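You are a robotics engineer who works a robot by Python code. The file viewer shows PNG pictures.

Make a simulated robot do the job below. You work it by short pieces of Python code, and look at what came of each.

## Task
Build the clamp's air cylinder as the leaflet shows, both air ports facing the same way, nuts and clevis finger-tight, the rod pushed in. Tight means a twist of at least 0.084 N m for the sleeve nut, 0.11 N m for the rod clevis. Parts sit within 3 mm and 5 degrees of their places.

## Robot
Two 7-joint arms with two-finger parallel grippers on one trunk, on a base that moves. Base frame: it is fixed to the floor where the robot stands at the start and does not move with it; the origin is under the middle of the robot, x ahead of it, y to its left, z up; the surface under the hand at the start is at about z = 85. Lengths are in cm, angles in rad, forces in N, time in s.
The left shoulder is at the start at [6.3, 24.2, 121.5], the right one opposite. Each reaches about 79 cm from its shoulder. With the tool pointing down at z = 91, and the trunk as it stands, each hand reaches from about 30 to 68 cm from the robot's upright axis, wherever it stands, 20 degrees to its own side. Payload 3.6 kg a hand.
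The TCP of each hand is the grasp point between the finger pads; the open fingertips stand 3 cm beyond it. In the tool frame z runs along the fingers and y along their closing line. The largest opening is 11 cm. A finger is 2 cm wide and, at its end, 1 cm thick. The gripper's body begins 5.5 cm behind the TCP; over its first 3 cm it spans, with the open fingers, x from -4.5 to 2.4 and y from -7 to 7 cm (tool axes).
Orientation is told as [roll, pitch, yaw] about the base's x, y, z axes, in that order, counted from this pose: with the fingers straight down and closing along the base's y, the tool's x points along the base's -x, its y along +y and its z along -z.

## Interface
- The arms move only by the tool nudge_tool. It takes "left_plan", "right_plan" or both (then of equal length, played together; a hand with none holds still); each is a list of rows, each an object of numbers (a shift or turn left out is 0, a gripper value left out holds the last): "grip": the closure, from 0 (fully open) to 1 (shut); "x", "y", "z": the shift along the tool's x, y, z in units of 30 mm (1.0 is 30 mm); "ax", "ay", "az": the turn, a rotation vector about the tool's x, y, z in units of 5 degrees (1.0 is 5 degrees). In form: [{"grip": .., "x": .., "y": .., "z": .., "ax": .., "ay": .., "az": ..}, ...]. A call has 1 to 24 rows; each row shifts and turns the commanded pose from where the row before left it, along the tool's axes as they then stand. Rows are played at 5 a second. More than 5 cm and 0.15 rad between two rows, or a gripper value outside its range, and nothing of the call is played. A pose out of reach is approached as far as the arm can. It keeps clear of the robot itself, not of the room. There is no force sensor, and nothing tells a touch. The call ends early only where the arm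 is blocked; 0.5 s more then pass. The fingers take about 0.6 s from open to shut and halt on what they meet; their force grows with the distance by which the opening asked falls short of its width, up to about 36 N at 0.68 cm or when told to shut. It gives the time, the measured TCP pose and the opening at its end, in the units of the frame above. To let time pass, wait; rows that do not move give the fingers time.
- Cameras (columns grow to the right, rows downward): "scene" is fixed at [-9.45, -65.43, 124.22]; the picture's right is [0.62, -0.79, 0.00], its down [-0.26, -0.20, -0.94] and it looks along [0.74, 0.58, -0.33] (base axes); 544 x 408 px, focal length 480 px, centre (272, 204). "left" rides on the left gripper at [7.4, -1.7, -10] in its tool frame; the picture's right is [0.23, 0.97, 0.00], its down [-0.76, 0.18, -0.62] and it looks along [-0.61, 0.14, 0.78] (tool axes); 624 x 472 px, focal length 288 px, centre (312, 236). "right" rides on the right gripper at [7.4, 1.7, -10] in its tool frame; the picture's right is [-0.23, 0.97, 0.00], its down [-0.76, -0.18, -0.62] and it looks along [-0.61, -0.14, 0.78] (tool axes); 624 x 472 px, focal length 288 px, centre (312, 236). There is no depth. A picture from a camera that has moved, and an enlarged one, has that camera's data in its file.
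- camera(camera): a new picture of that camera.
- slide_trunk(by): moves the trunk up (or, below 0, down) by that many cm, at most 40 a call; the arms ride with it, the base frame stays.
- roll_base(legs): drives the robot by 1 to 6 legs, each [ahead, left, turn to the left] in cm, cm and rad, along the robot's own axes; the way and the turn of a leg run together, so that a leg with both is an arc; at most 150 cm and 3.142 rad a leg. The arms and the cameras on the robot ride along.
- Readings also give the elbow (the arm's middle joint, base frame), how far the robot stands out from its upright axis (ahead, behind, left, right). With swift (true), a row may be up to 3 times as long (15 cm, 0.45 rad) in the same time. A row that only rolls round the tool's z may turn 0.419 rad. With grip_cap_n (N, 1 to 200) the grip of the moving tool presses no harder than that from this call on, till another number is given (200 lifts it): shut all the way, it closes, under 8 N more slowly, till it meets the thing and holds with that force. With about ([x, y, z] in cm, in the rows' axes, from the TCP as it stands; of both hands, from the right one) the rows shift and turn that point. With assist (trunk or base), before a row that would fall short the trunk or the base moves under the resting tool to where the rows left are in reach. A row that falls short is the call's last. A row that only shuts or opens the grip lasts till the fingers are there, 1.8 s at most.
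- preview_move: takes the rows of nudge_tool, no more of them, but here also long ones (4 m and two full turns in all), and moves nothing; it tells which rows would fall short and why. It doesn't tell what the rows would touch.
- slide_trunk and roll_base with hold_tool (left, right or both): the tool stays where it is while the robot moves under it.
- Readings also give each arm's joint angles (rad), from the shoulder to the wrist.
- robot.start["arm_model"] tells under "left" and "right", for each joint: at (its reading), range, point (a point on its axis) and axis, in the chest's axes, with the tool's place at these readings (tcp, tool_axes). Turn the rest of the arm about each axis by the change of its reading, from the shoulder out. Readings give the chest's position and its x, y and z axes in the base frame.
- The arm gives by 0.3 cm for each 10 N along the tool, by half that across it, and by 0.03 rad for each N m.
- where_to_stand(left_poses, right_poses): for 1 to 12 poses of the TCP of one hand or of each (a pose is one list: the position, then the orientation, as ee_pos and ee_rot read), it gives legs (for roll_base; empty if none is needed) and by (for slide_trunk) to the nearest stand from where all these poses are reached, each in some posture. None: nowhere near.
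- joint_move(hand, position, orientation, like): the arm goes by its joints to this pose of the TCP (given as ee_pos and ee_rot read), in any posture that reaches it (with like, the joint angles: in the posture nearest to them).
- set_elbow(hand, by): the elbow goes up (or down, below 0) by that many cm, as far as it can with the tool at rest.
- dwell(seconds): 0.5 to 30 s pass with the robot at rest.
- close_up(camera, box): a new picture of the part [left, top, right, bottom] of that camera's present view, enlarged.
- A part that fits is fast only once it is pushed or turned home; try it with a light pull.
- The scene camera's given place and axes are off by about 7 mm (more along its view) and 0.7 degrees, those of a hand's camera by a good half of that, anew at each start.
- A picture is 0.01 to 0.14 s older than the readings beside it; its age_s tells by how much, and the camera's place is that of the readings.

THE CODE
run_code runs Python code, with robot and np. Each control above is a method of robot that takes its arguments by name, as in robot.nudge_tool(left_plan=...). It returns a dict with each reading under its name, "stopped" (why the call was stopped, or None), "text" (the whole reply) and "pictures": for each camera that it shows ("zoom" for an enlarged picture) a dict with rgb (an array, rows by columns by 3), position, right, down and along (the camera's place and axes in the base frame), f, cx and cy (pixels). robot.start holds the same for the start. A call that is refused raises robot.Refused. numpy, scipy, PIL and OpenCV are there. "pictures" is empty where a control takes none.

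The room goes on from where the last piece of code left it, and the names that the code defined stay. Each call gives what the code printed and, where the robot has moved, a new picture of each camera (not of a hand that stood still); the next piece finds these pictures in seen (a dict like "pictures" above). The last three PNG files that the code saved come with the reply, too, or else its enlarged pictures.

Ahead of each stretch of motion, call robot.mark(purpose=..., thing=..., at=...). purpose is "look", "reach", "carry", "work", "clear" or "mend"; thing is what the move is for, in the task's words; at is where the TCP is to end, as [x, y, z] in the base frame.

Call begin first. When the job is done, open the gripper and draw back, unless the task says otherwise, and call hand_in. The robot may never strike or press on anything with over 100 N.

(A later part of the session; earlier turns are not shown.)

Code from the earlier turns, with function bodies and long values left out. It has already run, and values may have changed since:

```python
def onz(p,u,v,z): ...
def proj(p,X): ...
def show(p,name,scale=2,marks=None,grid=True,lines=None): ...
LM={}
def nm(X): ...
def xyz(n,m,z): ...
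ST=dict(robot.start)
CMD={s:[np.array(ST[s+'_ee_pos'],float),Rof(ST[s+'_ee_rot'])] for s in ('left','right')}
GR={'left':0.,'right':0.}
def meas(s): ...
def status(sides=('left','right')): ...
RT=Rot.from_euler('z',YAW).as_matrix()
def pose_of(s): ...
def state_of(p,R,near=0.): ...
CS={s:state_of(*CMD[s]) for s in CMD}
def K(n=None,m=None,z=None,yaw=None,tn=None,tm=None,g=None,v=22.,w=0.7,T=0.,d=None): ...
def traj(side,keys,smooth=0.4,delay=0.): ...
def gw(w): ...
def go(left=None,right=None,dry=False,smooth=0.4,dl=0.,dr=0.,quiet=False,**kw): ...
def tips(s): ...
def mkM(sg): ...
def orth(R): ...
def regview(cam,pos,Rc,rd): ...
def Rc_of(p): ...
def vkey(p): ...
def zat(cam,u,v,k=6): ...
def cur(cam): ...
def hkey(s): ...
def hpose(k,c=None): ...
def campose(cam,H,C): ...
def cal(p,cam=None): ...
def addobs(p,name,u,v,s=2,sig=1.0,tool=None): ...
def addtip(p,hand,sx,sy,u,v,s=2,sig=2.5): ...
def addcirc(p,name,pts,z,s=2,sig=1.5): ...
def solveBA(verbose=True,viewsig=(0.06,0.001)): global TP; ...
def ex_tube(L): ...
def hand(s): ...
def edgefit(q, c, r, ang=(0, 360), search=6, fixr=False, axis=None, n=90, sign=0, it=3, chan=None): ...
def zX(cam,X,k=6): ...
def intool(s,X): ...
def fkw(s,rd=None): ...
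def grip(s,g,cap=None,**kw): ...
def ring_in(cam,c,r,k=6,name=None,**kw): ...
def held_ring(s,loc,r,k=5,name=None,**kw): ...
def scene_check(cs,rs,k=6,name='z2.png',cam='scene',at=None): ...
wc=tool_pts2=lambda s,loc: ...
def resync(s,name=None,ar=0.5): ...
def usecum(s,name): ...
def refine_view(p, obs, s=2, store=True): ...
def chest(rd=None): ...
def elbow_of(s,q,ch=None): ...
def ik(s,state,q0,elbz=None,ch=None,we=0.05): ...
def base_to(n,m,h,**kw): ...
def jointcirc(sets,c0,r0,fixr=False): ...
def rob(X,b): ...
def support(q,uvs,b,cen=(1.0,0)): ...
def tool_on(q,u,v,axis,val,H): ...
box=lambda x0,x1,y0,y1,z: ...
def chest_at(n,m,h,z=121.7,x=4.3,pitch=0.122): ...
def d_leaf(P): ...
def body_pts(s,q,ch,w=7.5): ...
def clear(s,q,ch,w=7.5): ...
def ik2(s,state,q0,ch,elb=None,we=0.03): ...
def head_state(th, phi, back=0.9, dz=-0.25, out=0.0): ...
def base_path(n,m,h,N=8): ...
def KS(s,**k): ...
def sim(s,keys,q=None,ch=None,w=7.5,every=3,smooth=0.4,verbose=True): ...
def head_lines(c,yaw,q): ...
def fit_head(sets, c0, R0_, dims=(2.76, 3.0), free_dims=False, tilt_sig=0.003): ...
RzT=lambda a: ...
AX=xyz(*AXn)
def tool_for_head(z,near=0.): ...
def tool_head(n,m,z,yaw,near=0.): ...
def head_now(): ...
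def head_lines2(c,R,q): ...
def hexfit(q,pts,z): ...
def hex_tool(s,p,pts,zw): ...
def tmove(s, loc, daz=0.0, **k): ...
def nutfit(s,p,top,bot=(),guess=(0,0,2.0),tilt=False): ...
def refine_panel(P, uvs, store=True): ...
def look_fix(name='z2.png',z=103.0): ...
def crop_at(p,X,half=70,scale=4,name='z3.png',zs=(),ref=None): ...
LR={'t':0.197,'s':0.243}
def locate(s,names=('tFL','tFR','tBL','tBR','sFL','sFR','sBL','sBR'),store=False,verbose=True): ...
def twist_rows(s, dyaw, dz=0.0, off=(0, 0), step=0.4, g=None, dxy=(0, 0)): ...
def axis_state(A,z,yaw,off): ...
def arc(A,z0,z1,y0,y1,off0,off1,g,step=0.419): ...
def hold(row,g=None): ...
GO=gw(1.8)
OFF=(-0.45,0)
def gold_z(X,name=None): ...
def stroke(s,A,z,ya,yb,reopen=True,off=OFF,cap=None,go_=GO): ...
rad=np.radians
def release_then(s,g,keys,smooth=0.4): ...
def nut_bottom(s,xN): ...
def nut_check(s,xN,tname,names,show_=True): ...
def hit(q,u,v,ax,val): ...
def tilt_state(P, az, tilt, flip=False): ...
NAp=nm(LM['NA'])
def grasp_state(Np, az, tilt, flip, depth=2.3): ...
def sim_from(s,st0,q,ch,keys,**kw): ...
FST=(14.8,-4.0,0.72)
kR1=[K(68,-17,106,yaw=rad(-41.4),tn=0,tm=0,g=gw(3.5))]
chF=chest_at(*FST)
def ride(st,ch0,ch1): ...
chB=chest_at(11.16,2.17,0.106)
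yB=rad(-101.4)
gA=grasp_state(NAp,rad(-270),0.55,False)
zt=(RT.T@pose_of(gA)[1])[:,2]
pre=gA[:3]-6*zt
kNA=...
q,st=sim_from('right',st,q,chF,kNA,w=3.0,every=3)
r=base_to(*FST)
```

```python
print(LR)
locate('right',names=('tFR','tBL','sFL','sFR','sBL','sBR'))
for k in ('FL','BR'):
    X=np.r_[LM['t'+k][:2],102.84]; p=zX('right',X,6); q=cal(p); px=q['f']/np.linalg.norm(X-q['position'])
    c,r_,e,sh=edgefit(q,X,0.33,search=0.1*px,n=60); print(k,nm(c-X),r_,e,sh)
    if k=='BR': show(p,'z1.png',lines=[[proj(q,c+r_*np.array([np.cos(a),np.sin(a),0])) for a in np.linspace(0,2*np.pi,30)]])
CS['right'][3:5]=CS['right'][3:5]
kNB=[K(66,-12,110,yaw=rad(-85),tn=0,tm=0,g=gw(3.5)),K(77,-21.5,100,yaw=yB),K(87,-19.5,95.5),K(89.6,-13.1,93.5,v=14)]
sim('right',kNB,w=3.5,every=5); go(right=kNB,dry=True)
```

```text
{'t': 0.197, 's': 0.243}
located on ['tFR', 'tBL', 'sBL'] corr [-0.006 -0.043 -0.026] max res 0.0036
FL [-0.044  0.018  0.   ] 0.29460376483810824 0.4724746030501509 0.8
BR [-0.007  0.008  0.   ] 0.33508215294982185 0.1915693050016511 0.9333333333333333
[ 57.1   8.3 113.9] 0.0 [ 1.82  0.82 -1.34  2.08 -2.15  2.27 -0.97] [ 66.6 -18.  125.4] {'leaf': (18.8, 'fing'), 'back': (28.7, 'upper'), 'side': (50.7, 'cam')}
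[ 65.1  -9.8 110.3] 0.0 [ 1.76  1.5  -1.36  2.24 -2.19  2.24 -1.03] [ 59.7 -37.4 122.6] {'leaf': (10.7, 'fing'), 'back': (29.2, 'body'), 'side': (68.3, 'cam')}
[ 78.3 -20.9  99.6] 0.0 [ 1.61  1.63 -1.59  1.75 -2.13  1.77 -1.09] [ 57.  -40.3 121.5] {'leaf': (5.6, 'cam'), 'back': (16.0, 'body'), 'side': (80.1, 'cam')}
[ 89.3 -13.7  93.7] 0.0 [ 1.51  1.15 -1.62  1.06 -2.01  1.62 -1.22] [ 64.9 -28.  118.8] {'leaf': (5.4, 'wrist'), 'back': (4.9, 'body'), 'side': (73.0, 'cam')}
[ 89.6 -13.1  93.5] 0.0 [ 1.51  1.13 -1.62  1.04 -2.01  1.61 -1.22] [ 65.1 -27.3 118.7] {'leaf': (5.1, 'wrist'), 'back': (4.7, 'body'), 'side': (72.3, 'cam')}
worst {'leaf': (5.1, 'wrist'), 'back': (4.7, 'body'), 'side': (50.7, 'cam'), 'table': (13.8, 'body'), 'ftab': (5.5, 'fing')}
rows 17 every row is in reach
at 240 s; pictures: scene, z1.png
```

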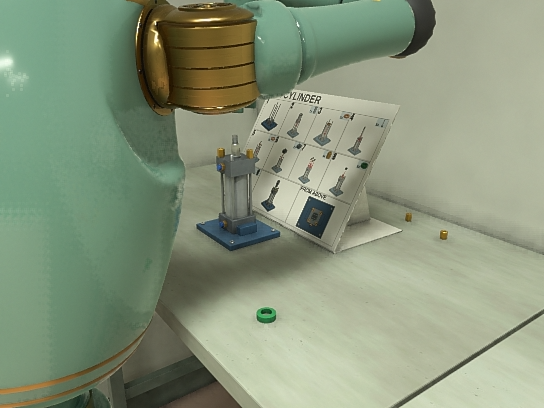

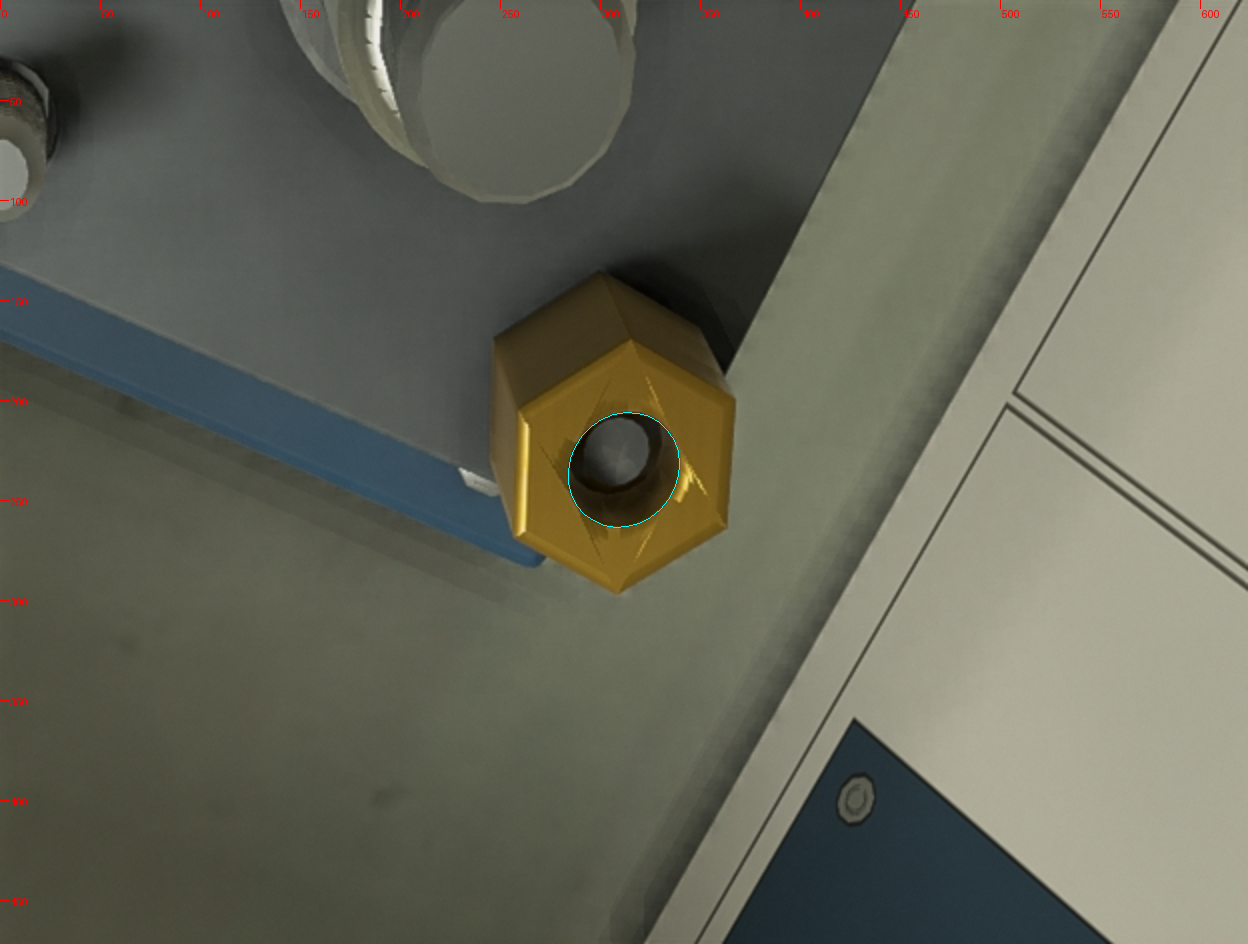

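```python
LR['n']=0.335
for k in ('FL','BR','BL','FR'): LM['n'+k]=np.r_[LM['t'+k][:2],102.84]
robot.mark(purpose='reach',thing='sleeve nut',at=list(xyz(89.6,-13.04,88.5)))
go(right=kNB)
pN=zX('right',LM['NB'],6); show(pN,'z1.png')
pA=zX('right',LM['NA'],6); show(pA,'z2.png')
```

```text
>> ["right joints allow a turn about the tool's z of: [4.363, -1.745]"]
right nm [ 89.522 -13.2    93.39 ] err [-0.078 -0.1   -0.11 ] roterr [-0.001 -0.    -0.001] yawT -1.771 w 3.56 q [1.529, 1.133, -1.639, 1.051, -2.005, 1.609, -1.211] elb [ 65.  -27.6 118.5]
t 244.1 stopped None chest [ 18.127  -0.652 121.69 ]
at 244 s; pictures: scene, right, z1.png, z2.png
```

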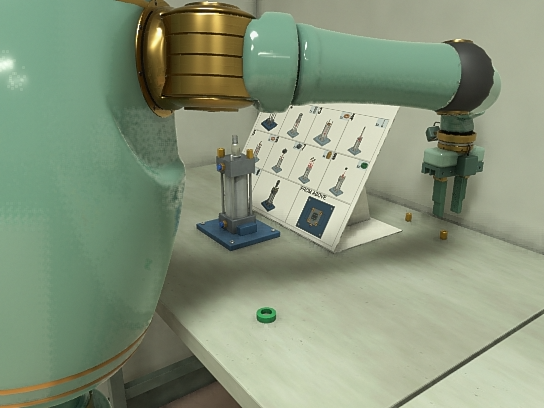

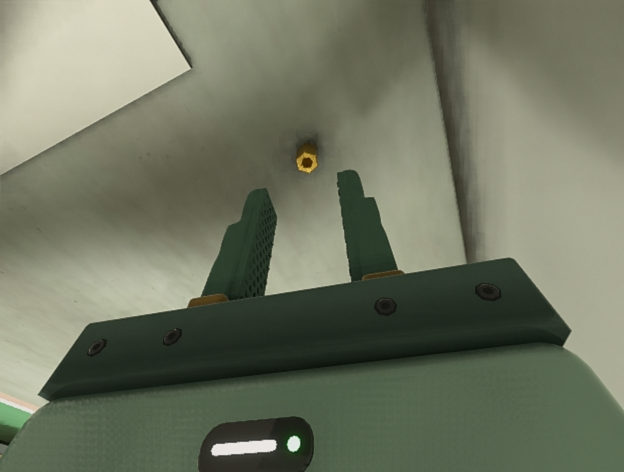

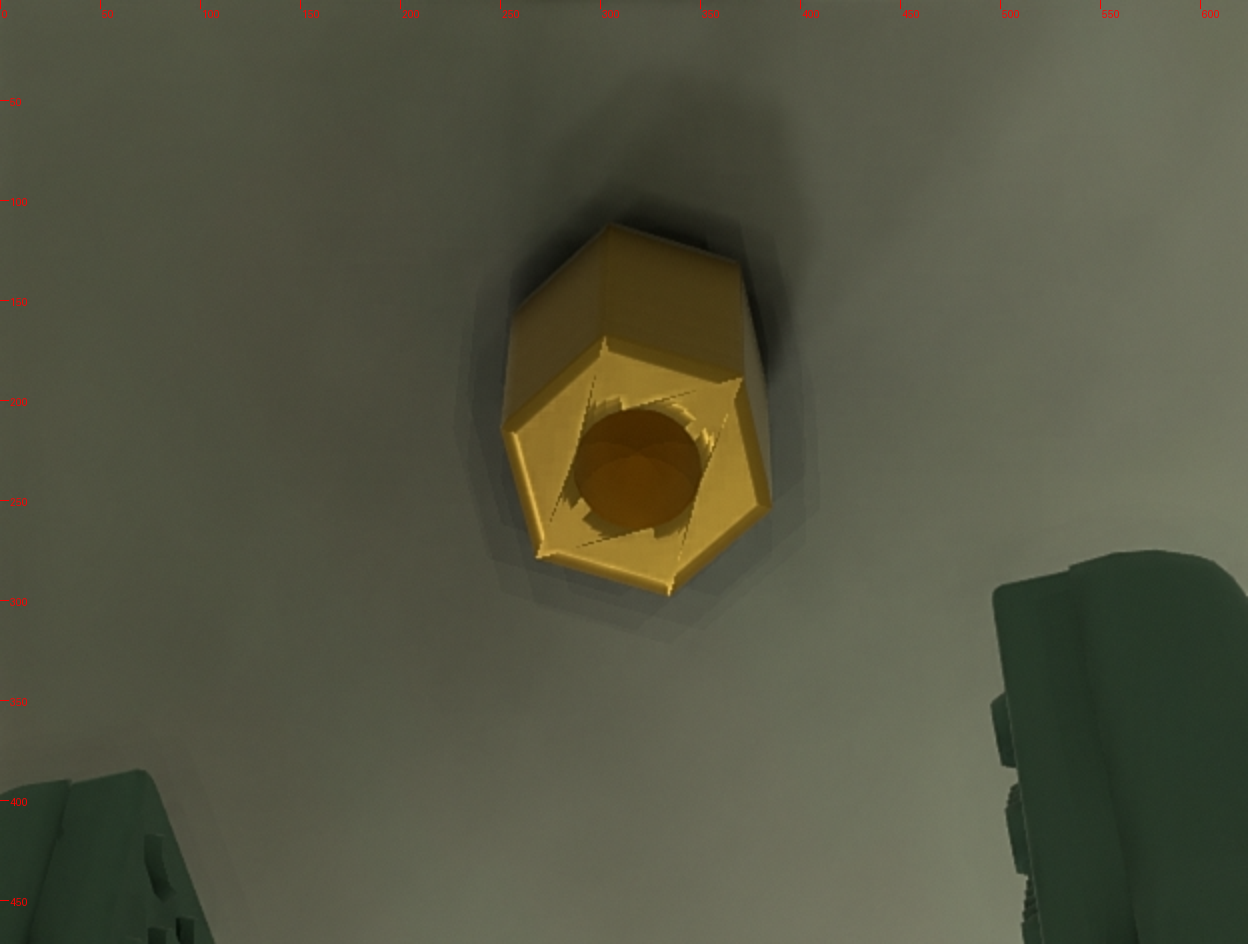

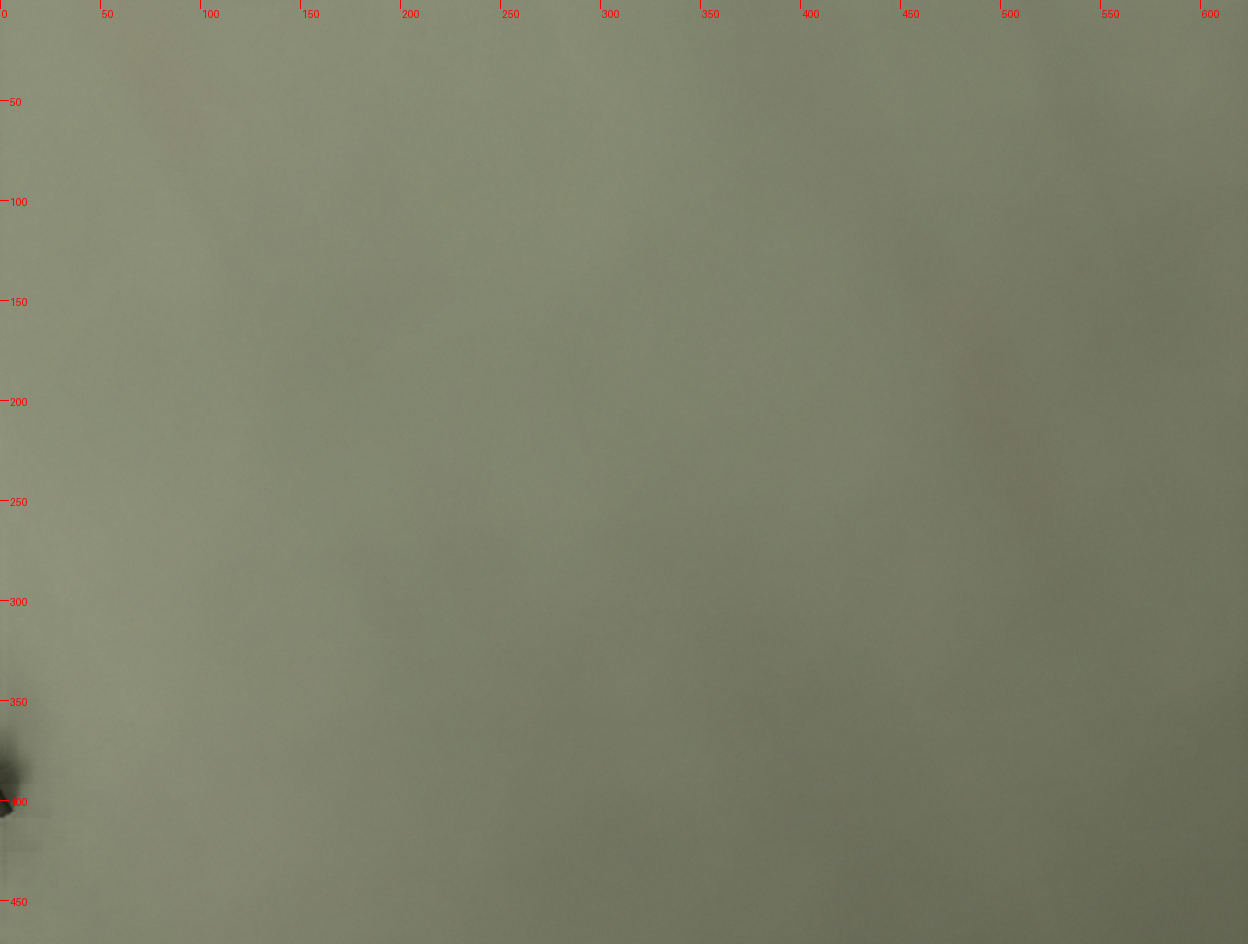

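```python
top=[(605,336),(742,377),(773,506),(669,597),(536,557),(502,428)]; bot=[(609,223),(740,261),(514,310)]
x,e=nutfit('right',pN,top,bot,guess=(0,0,6.8)); print(x,e, nm(wc('right',x[:3])))
c,r_,a_=hex_tool('right',pN,top,86.62); print(c,r_,a_,nm(wc('right',c)))
pw=zat('right',440,110,3); show(pw,'z2.png')
NBp=nm(wc('right',c)); yw=state_of(*hand('right'),near=yB)[5]-x[3]
tgt=axis_state(NBp,88.55,yw,(-0.45,0)); print(tgt)
go(right=[K(tgt[0],tgt[1],91.5,yaw=yw,g=gw(2.8),v=10),K(z=88.55,v=10)])
pN=zX('right',xyz(*NBp),5); show(pN,'z1.png')
```

```text
[ 0.175  0.085  6.755  0.01  -0.     0.001] 2.005185533268559 [ 89.658 -13.036  86.72 ]
[0.138 0.075 6.854] 0.7463431965866373 0.010394840186696197 [ 89.641 -13.071  86.62 ]
[ 89.735 -12.631  88.55    0.      0.     -1.781]
>> ["right joints allow a turn about the tool's z of: [4.189, -1.745]"]
right nm [ 89.591 -12.73   88.65 ] err [-0.144 -0.1    0.1  ] roterr [-0.005  0.004  0.001] yawT -1.78 w 2.84 q [1.41, 1.063, -1.616, 0.946, -1.944, 1.492, -1.196] elb [ 65.5 -25.8 116.6]
t 245.7 stopped None chest [ 18.134  -0.64  121.69 ]
at 246 s; pictures: scene, right, z2.png, z1.png
```

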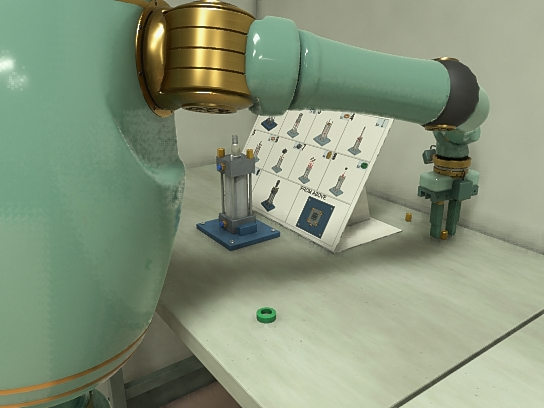

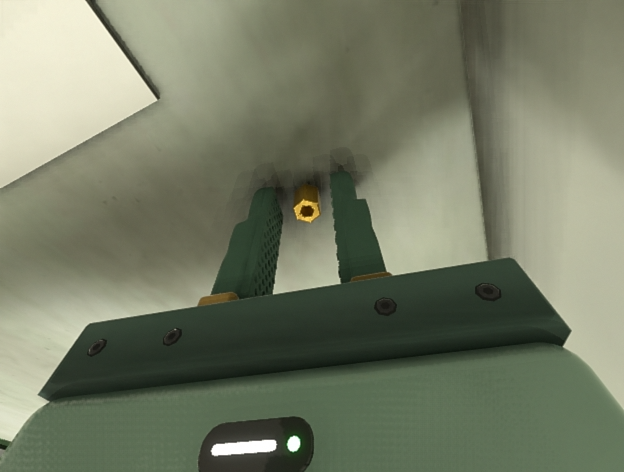

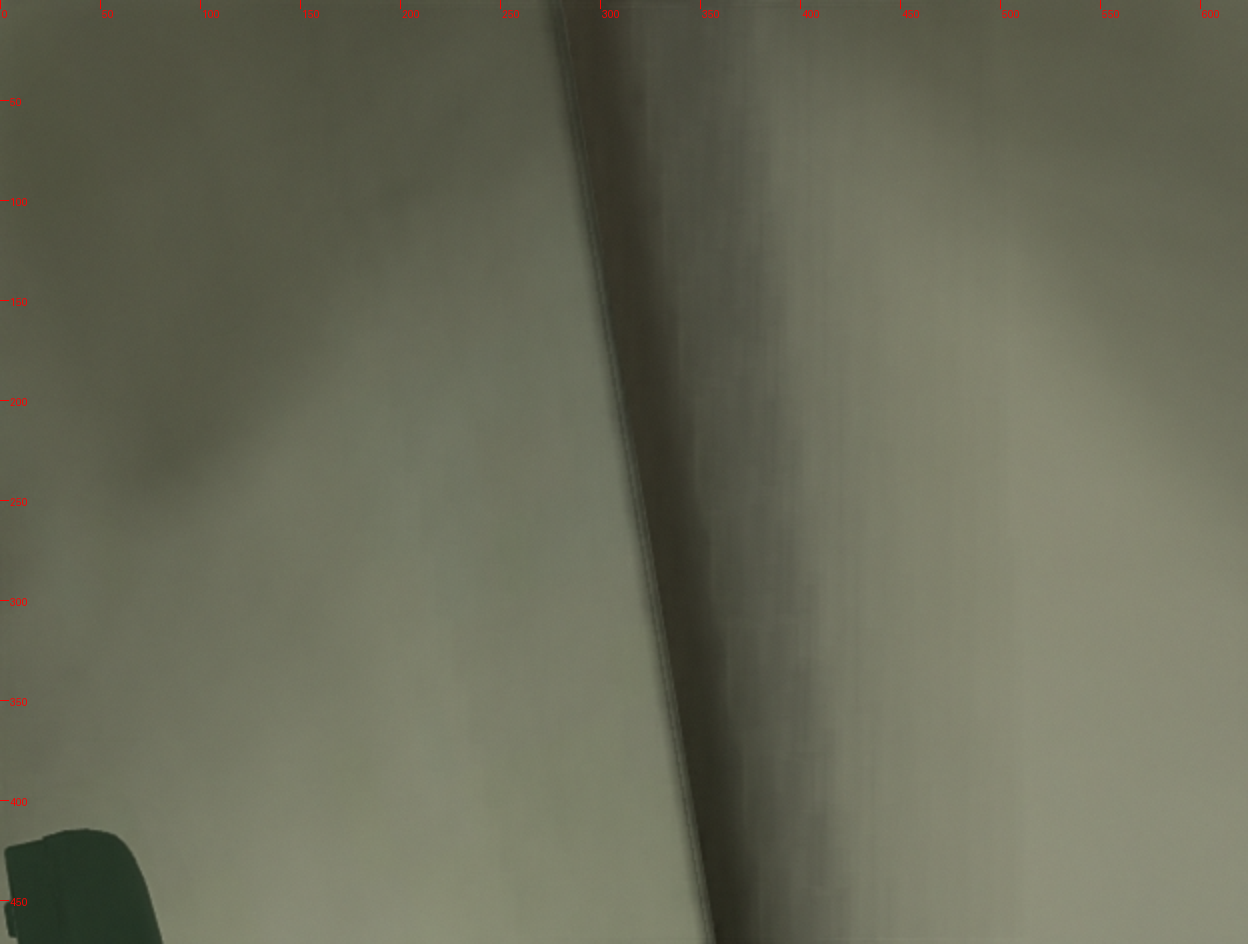

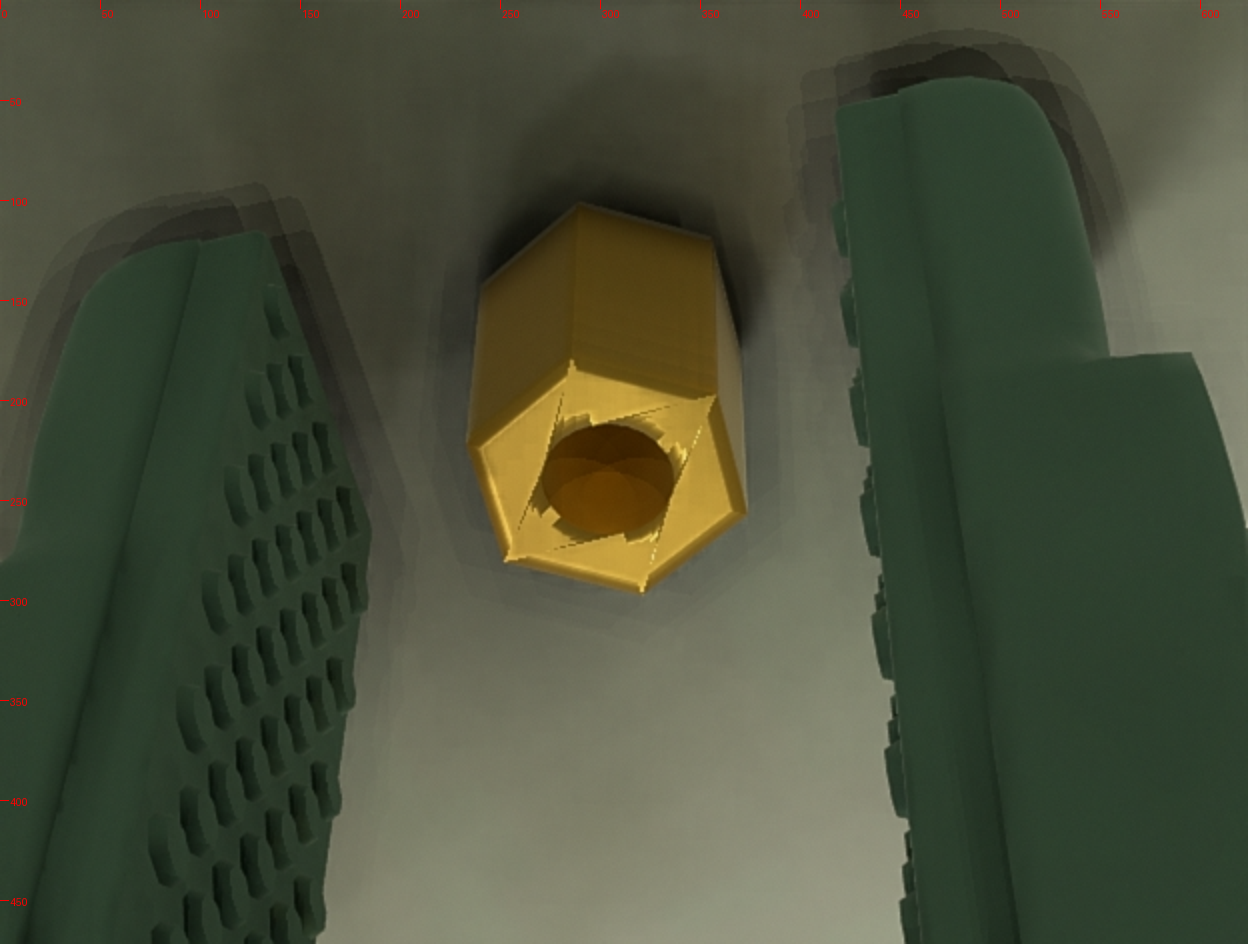

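```python
print([nm(onz(cal(pw),u/2,v/2,85.0)).round(2) for u,v in [(558,10),(712,935)]])
grip('right',1.0,cap=16)
ABL=np.array([59.613,16.091]); ya=rad(-75.1); yb=rad(-195)
h=axis_state(ABL,106.5,ya,(-0.45,0))
keys=[K(z=91,v=14),K(87,-19.5,95),K(76,-21.5,100),K(65,-10,110),K(61,6,111.5,yaw=ya),K(h[0],h[1]-0.2,111.2,v=18),K(h[0],h[1],109.0,v=10),K(z=106.5,v=8)]
if 1.15<ST['right_gripper_width']<1.35:
    robot.mark(purpose='carry',thing='sleeve nut',at=list(xyz(h[0],h[1],105.1)))
    go(right=keys)
    locate('right',names=('tFR','nFL','nBR','sFL','sFR','sBL','sBR'))
pH=zX('right',wc('right',[-0.45,0,2.0]),5); show(pH,'z1.png')
p2=look_fix('z2.png',103.0)
```

```text
[array([98.37, -9.79, 85.  ]), array([ 98.34, -19.99,  85.  ])]
grip right 1.22 t 247.2 None
>> ["right joints allow a turn about the tool's z of: [4.014, -2.443]"]
right nm [ 59.426  16.486 106.29 ] err [-0.071 -0.04  -0.21 ] roterr [-0.    -0.001 -0.002] yawT -1.313 w 1.21 q [1.653, 0.618, -1.422, 1.801, -2.29, 2.103, -0.642] elb [ 66.2 -11.3 121.6]
t 252.3 stopped None chest [ 17.94   -0.864 122.29 ]
located on ['tFR', 'nBR', 'sBL'] corr [ 0.079 -0.04   0.019] max res 0.019200000000000002
at 252 s; pictures: scene, right, z1.png, z2.png
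```

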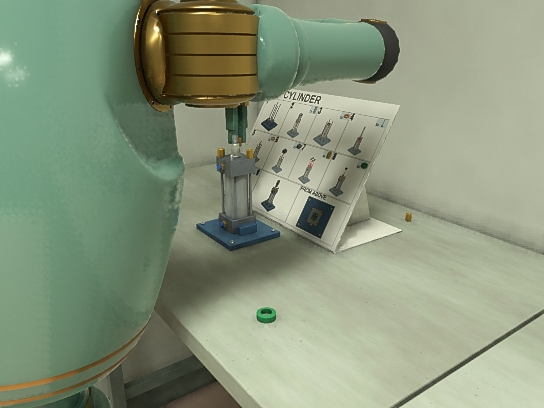

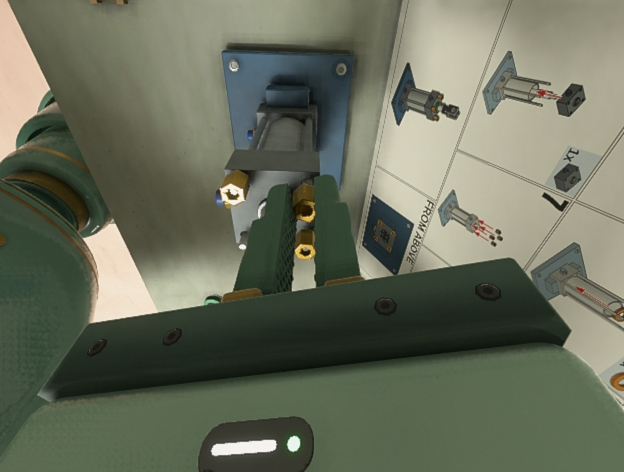

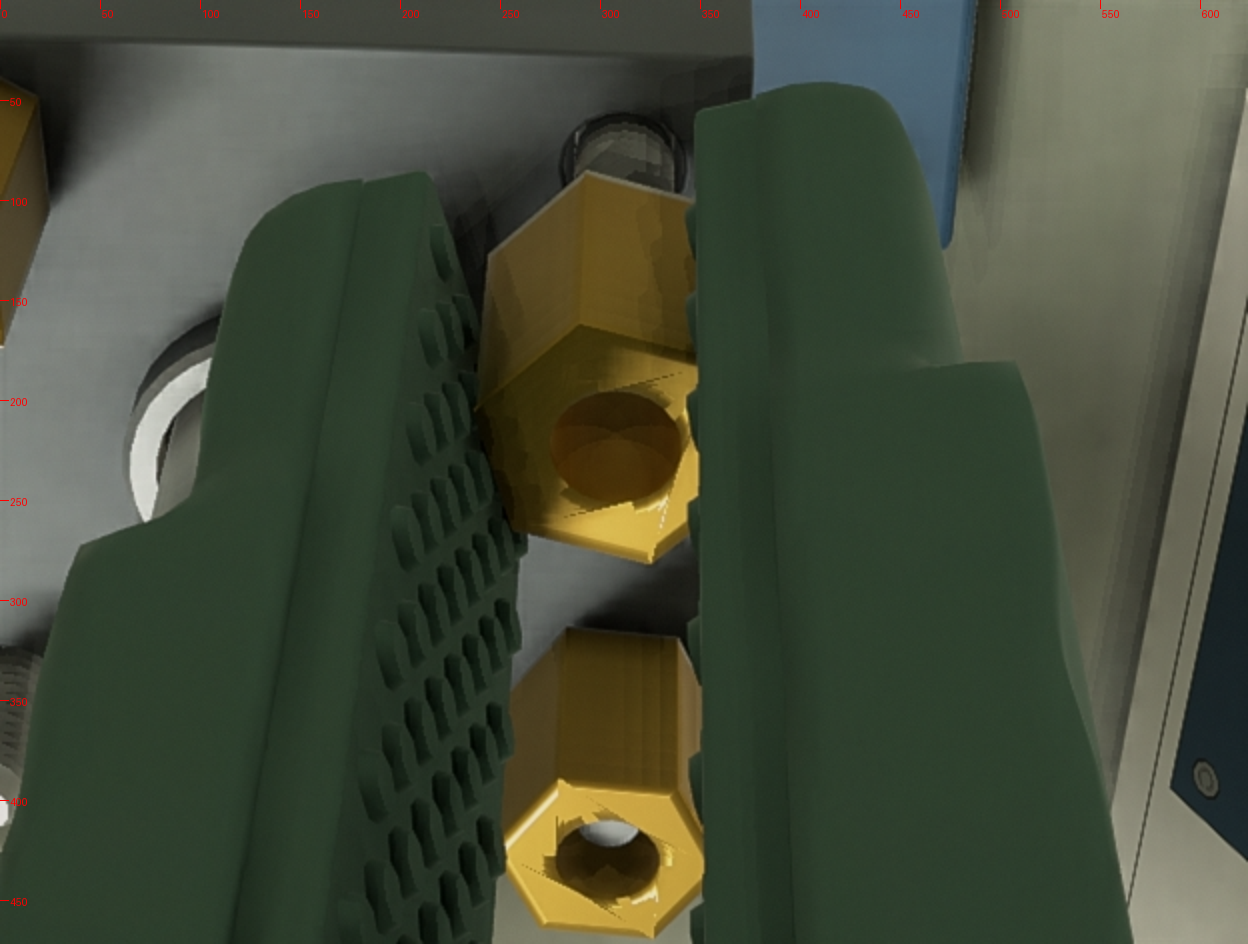

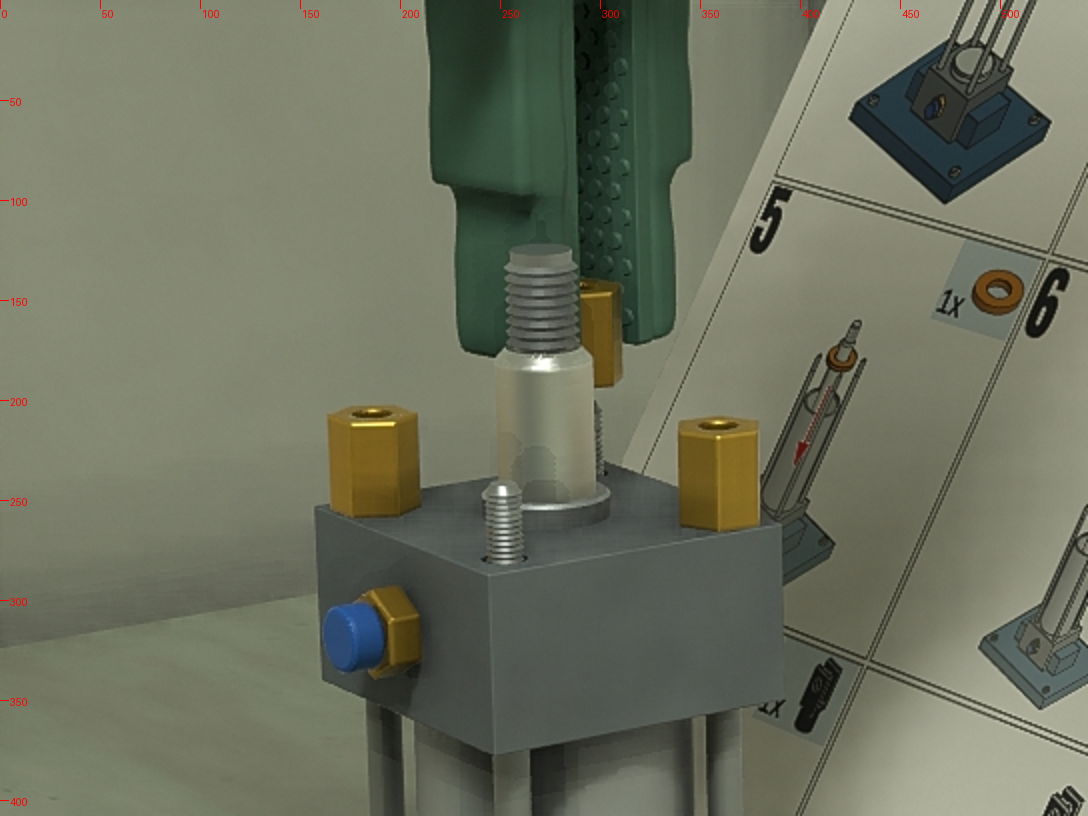

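```python
xN,e=nutfit('right',pH,[(580,324),(476,410),(517,534),(650,564)],[(587,172),(489,255)],guess=(-0.45,0,2.0),tilt=False); print(xN,e)
B=nut_bottom('right',xN); print(nm(B),nm(B-LM['tBL']), 'hand-cmd',nm(hand('right')[0]-CMD['right'][0]))
def nut_corners(s,xN,hh=1.58):
    a=xN[3]+np.arange(6)*np.pi/3; return np.array([wc(s,xN[:3]+[0.745*np.cos(t),0.745*np.sin(t),hh]) for t in a])
q=cal(p2); print(proj(q,nut_corners('right',xN))*2, proj(q,LM['tBL'])*2)
qh=cal(pH); hole=np.r_[LM['tBL'][:2],101.22]
c,r_,e,sh=edgefit(qh,hole,0.42,search=10,ang=[(20,160)]); print(nm(c-hole),r_,e,sh)
show(pH,'z1.png',lines=[[proj(qh,np.r_[LM['tBL'][:2],z]+0.3*np.array([np.cos(a),np.sin(a),0])) for a in np.linspace(0,2*np.pi,30)] for z in (101.22,101.6)])
```

```text
[-0.224  0.024  1.865 -0.004  0.     0.   ] 3.2259147661775387
[ 59.62   16.258 102.875] [0.007 0.167 0.456] hand-cmd [ 0.04  -0.058 -0.16 ]
[[546.831 367.92 ]
 [589.007 364.351]
 [621.547 370.391]
 [611.994 380.12 ]
 [569.379 383.772]
 [536.759 377.611]] [584.917 403.642]
[-0.058  0.052  0.   ] 0.3211147391493169 0.7598393814486484 0.5428571428571428
at 252 s; pictures: z1.png
```

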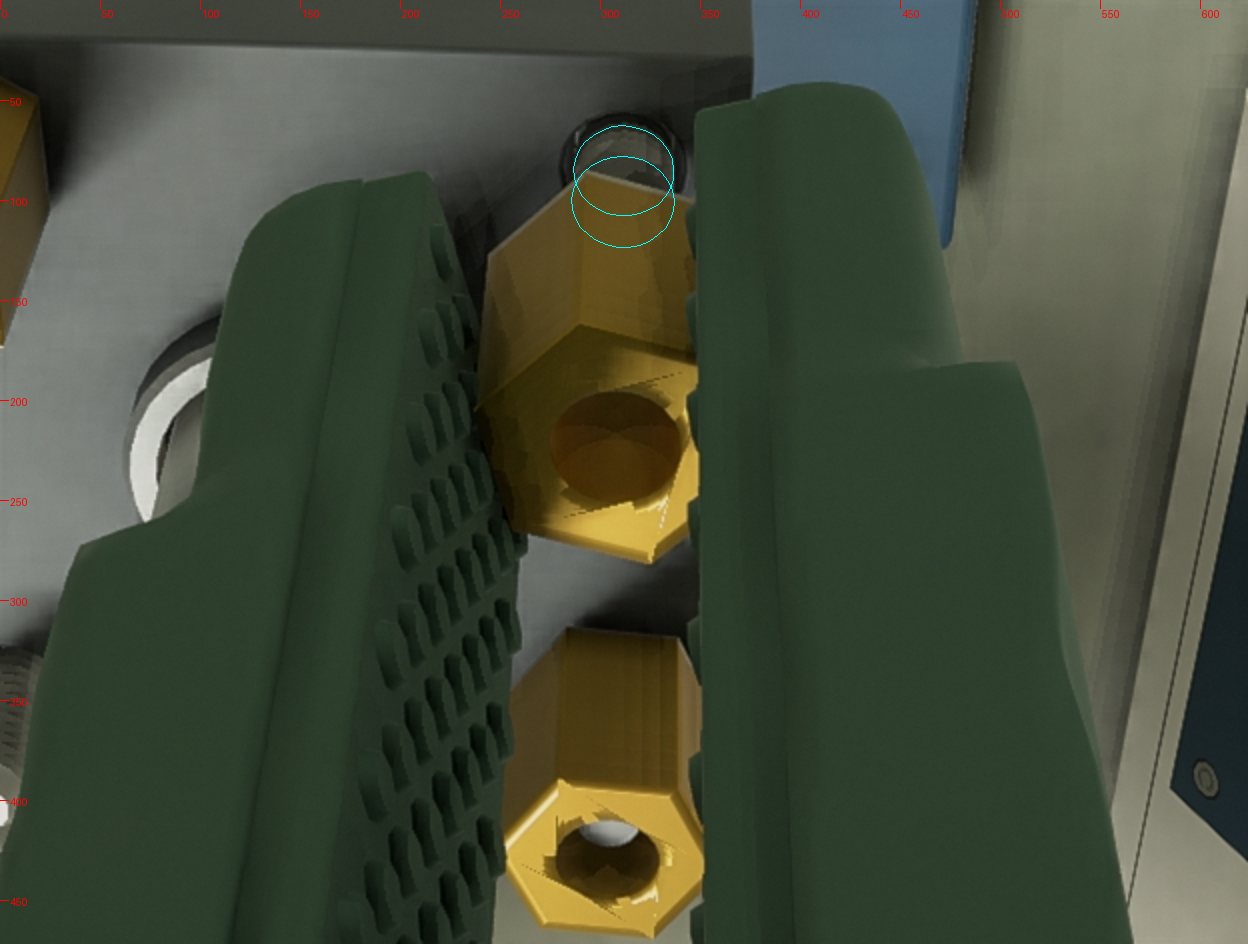

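```python
Cc=intool('right',cal(pH)['position']); xN[:3]=Cc+(xN[:3]-Cc)*(1.985-Cc[2])/(xN[2]-Cc[2]); print(xN)
go(right=[K(d=[-0.01,-0.10,-0.25],T=0.4)],smooth=0.2)
NMS=('tFR','nFL','nBR','sFL','sFR','sBL','sBR')
B=nut_check('right',xN,'tBL',NMS)
p=zX('scene',np.r_[AX[:2],103.0],6); g=crop_at(p,np.r_[LM['tBL'][:2],102.8],half=60,scale=6,name=None); show(g,'z2.png',scale=6,grid=False,marks=list(proj(cal(g),nut_corners('right',xN)))+list(proj(cal(g),nut_corners('right',xN,0.02))))
```

```text
[-0.301  0.003  1.985 -0.004  0.     0.   ]
>> ["right joints allow a turn about the tool's z of: [4.014, -2.443]"]
right nm [ 59.494  16.433 106.33 ] err [0.007 0.007 0.08 ] roterr [-0.    -0.001 -0.002] yawT -1.313 w 1.21 q [1.651, 0.62, -1.422, 1.803, -2.29, 2.101, -0.642] elb [ 66.3 -11.6 122. ]
t 253.3 stopped None chest [ 17.943  -0.874 122.29 ]
located on ['tFR', 'nBR', 'sBL'] corr [-0.007  0.003 -0.086] max res 0.0204
nut bottom - tip [0.006 0.031 0.273] hand-cmd [ 0.049 -0.017  0.027]
at 253 s; pictures: scene, z2.png
```

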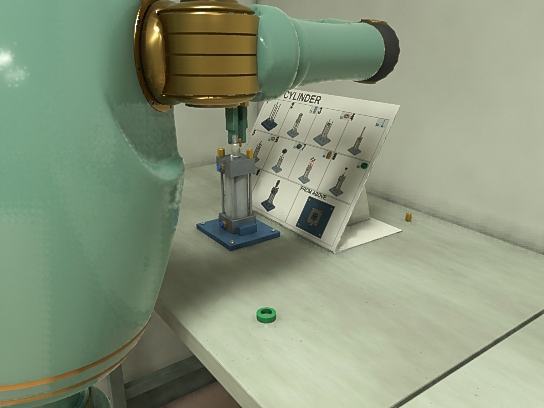

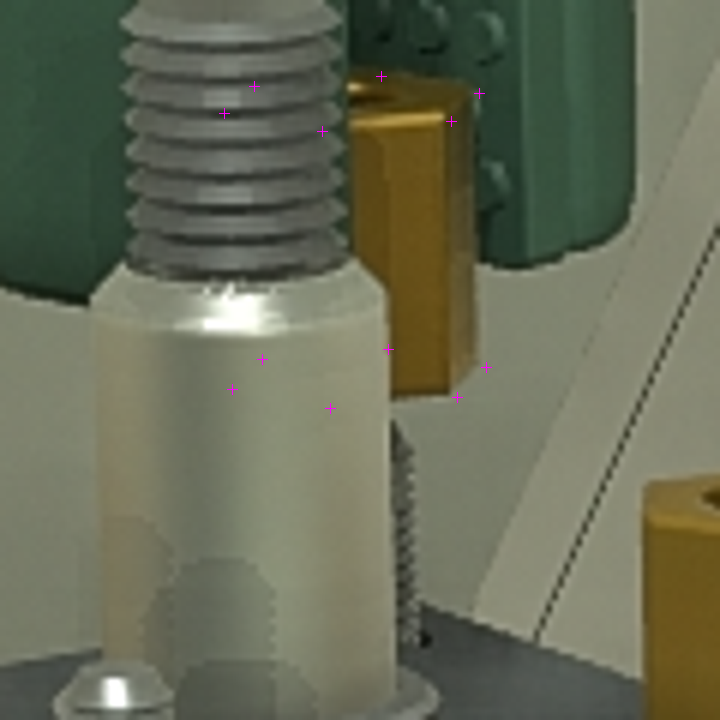

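```python
go(right=[K(d=[0.0,-0.04,-0.15],T=0.2),K(d=[0,0,-0.8],v=2.0)],smooth=0.2)
B=nut_check('right',xN,'tBL',NMS); print(CS['right'])
p=zX('scene',np.r_[AX[:2],103.0],6); g=crop_at(p,np.r_[LM['tBL'][:2],102.8],half=60,scale=6,name=None); show(g,'z2.png',scale=6,grid=False,marks=list(proj(cal(g),nut_corners('right',xN)))+list(proj(cal(g),nut_corners('right',xN,0.02))))
```

```text
>> ["right joints allow a turn about the tool's z of: [4.014, -2.443]"]
right nm [ 59.407  16.48  105.3  ] err [-0.08   0.094  0.   ] roterr [-0.002 -0.002 -0.004] yawT -1.315 w 1.21 q [1.632, 0.62, -1.429, 1.81, -2.3, 2.084, -0.627] elb [ 66.3 -11.5 120.8]
t 254.7 stopped None chest [ 17.994  -0.869 122.29 ]
located on ['tFR', 'nBR', 'sBL'] corr [ 0.041 -0.028 -0.04 ] max res 0.0168
nut bottom - tip [-0.032  0.009 -0.703] hand-cmd [0.007 0.005 0.   ]
[ 59.487  16.386 105.3     0.      0.     -1.311]
at 255 s; pictures: scene, right, z2.png
```

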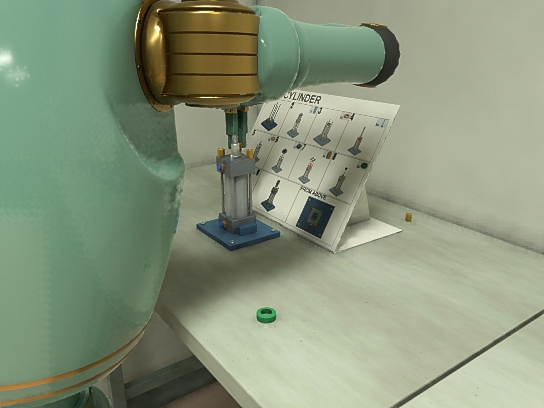

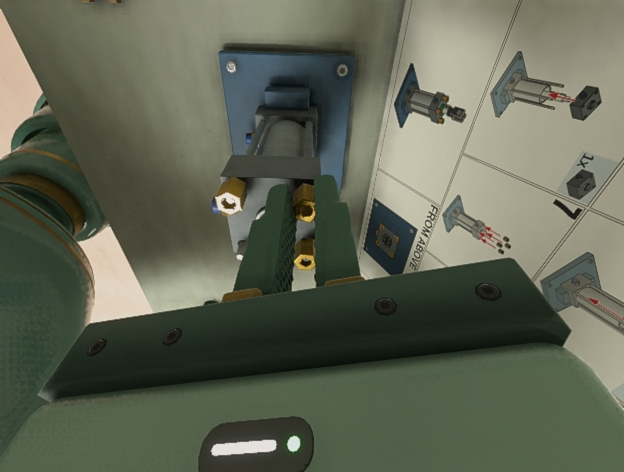

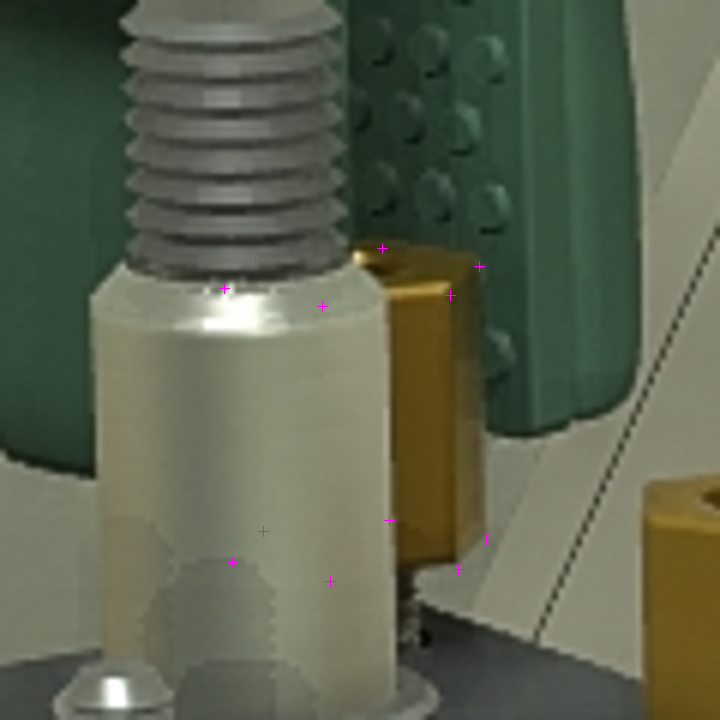

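```python
def stroke(s,A,z,ya,yb,off=OFF,cap=None,go_=GO,step=0.419):
    st=np.r_[CS[s],GR[s]]; S=hold(st,go_)
    a=axis_state(A,CS[s][2],CS[s][5],off)
    if np.linalg.norm(a[:2]-CS[s][:2])>0.004: S+=[np.r_[axis_state(A,z,CS[s][5],off),go_]]
    S+=arc(A,S[-1][2],z,CS[s][5],ya,off,off,go_); S+=hold(S[-1])
    S+=hold(S[-1],1.0); S+=arc(A,z,z,ya,yb,off,off,1.0,step)
    kw={} if cap is None else dict(grip_cap_n=cap)
    import io,contextlib
    with contextlib.redirect_stdout(io.StringIO()) as b: r=go(**{s:np.array(S)},quiet=True,**kw)
    if 'STOP' in b.getvalue(): print(b.getvalue())
    P_,R_=meas(s); lag=state_of(P_,R_,yb)[5]-yb
    print('w',ST[s+'_gripper_width'],'lag',round(lag,4),'err',nm(P_-CMD[s][0]).round(2),'t',ST['t'],'elb',nm(ST[s+'_elbow']).round(0),'j',ST[s+'_joint angles'][4:],end=' ')
    return lag
A=[59.59,16.09]; o=(-0.30,0)
robot.mark(purpose='work',thing='sleeve nut',at=list(xyz(A[0],A[1],105.0)))
S=[np.r_[axis_state(A,105.18,CS['right'][5],o),1.0]]+arc(A,105.18,105.1,CS['right'][5],yb,o,o,1.0)
go(right=np.array(S)); print(gold_z(LM['tBL'],'z3.png'))
p=zX('right',np.r_[LM['tBL'][:2],103.0],5); show(p,'z1.png')
```

```text
>> ["right joints allow a turn about the tool's z of: [1.92, -4.538]"]
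right nm [ 59.981  16.056 105.05 ] err [ 0.102  0.044 -0.05 ] roterr [ 0.002 -0.004 -0.006] yawT 2.874 w 1.21 q [1.503, 0.614, -1.269, 1.815, -2.484, 2.246, 1.347] elb [ 65.7 -11.7 118.2]
t 256.4 stopped None chest [ 17.946  -0.779 122.47 ]
0.362
at 256 s; pictures: scene, right, z3.png, z1.png
```

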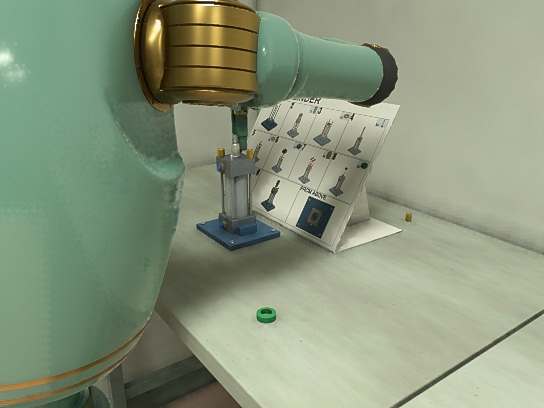

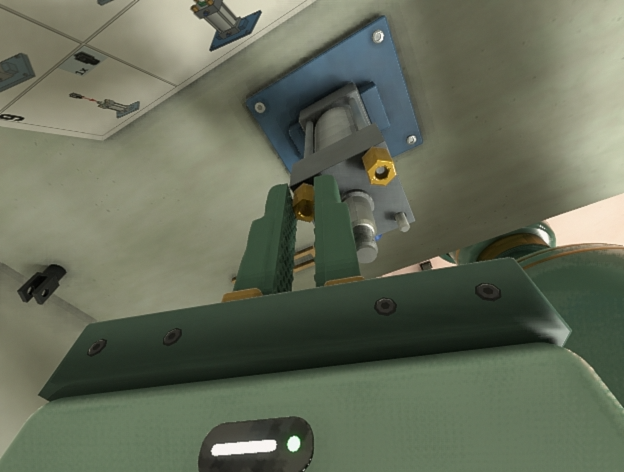

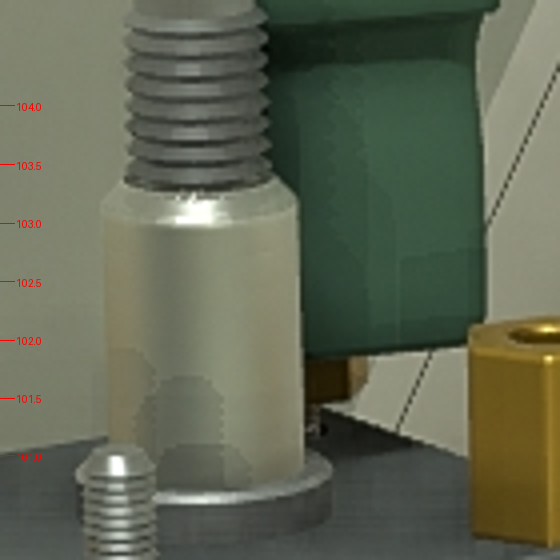

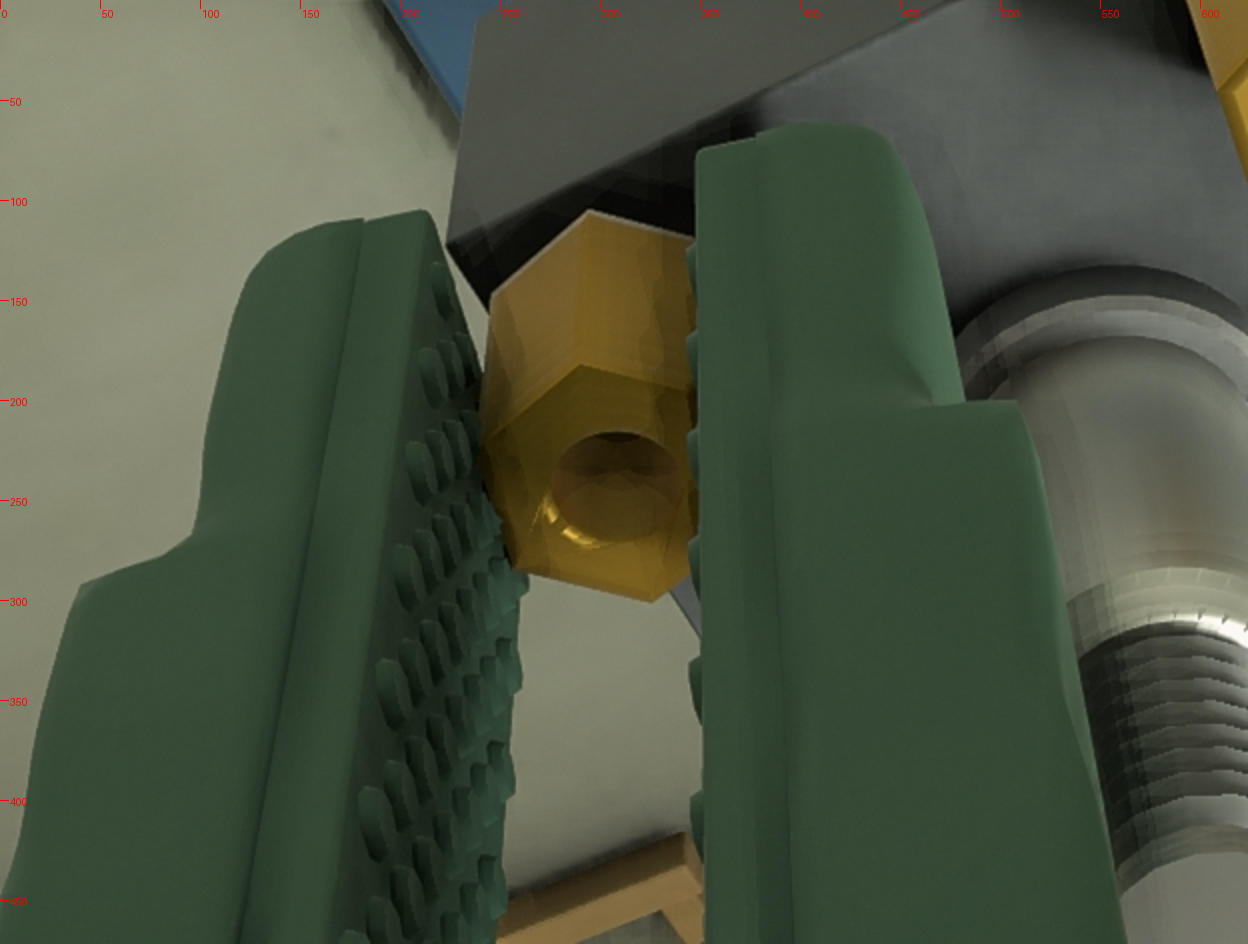

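```python
A=[59.57,16.07]
for i in range(10):
    lag=stroke('right',A,105.0,ya,yb); gz=gold_z(LM['tBL'],'z3.png'); print('gap',gz)
    if ST['right_gripper_width']>1.27 or (i==2 and (gz or 0)>0.33): break
p=zX('right',np.r_[LM['tBL'][:2],103.0],5); show(p,'z1.png')
```

```text
w 1.21 lag -0.0029 err [ 0.1   0.1  -0.14] t 260.7 elb [ 66. -12. 119.] j [-2.457, 2.224, 1.356] gap 0.294
w 1.21 lag -0.0059 err [ 0.07  0.2  -0.08] t 264.9 elb [ 66. -12. 119.] j [-2.445, 2.21, 1.374] gap 0.259
w 1.21 lag -0.0039 err [ 0.13  0.19 -0.07] t 268.9 elb [ 66. -12. 119.] j [-2.44, 2.203, 1.372] gap 0.225
w 1.21 lag -0.0028 err [ 0.08 -0.03 -0.05] t 272.9 elb [ 66. -12. 119.] j [-2.426, 2.19, 1.382] gap 0.191
w 1.21 lag -0.0079 err [-0.    0.07 -0.08] t 277.1 elb [ 66. -12. 119.] j [-2.436, 2.203, 1.382] gap 0.156
w 1.21 lag -0.0049 err [-0.01  0.08 -0.04] t 281.5 elb [ 66. -12. 119.] j [-2.438, 2.203, 1.377] gap 0.122
w 1.21 lag -0.0069 err [-0.04  0.08 -0.03] t 285.8 elb [ 66. -12. 119.] j [-2.41, 2.182, 1.395] gap 0.088
w 1.21 lag -0.0049 err [ 0.03  0.07 -0.05] t 289.8 elb [ 66. -12. 119.] j [-2.403, 2.18, 1.396] gap 0.088
w 1.21 lag -0.0049 err [ 0.05  0.06 -0.13] t 293.8 elb [ 66. -12. 119.] j [-2.419, 2.183, 1.389] gap 0.053
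w 1.21 lag -0.0039 err [-0.01 -0.05 -0.09] t 297.5 elb [ 66. -12. 119.] j [-2.414, 2.175, 1.393] gap 0.019
at 297 s; pictures: scene, z3.png, z1.png
```

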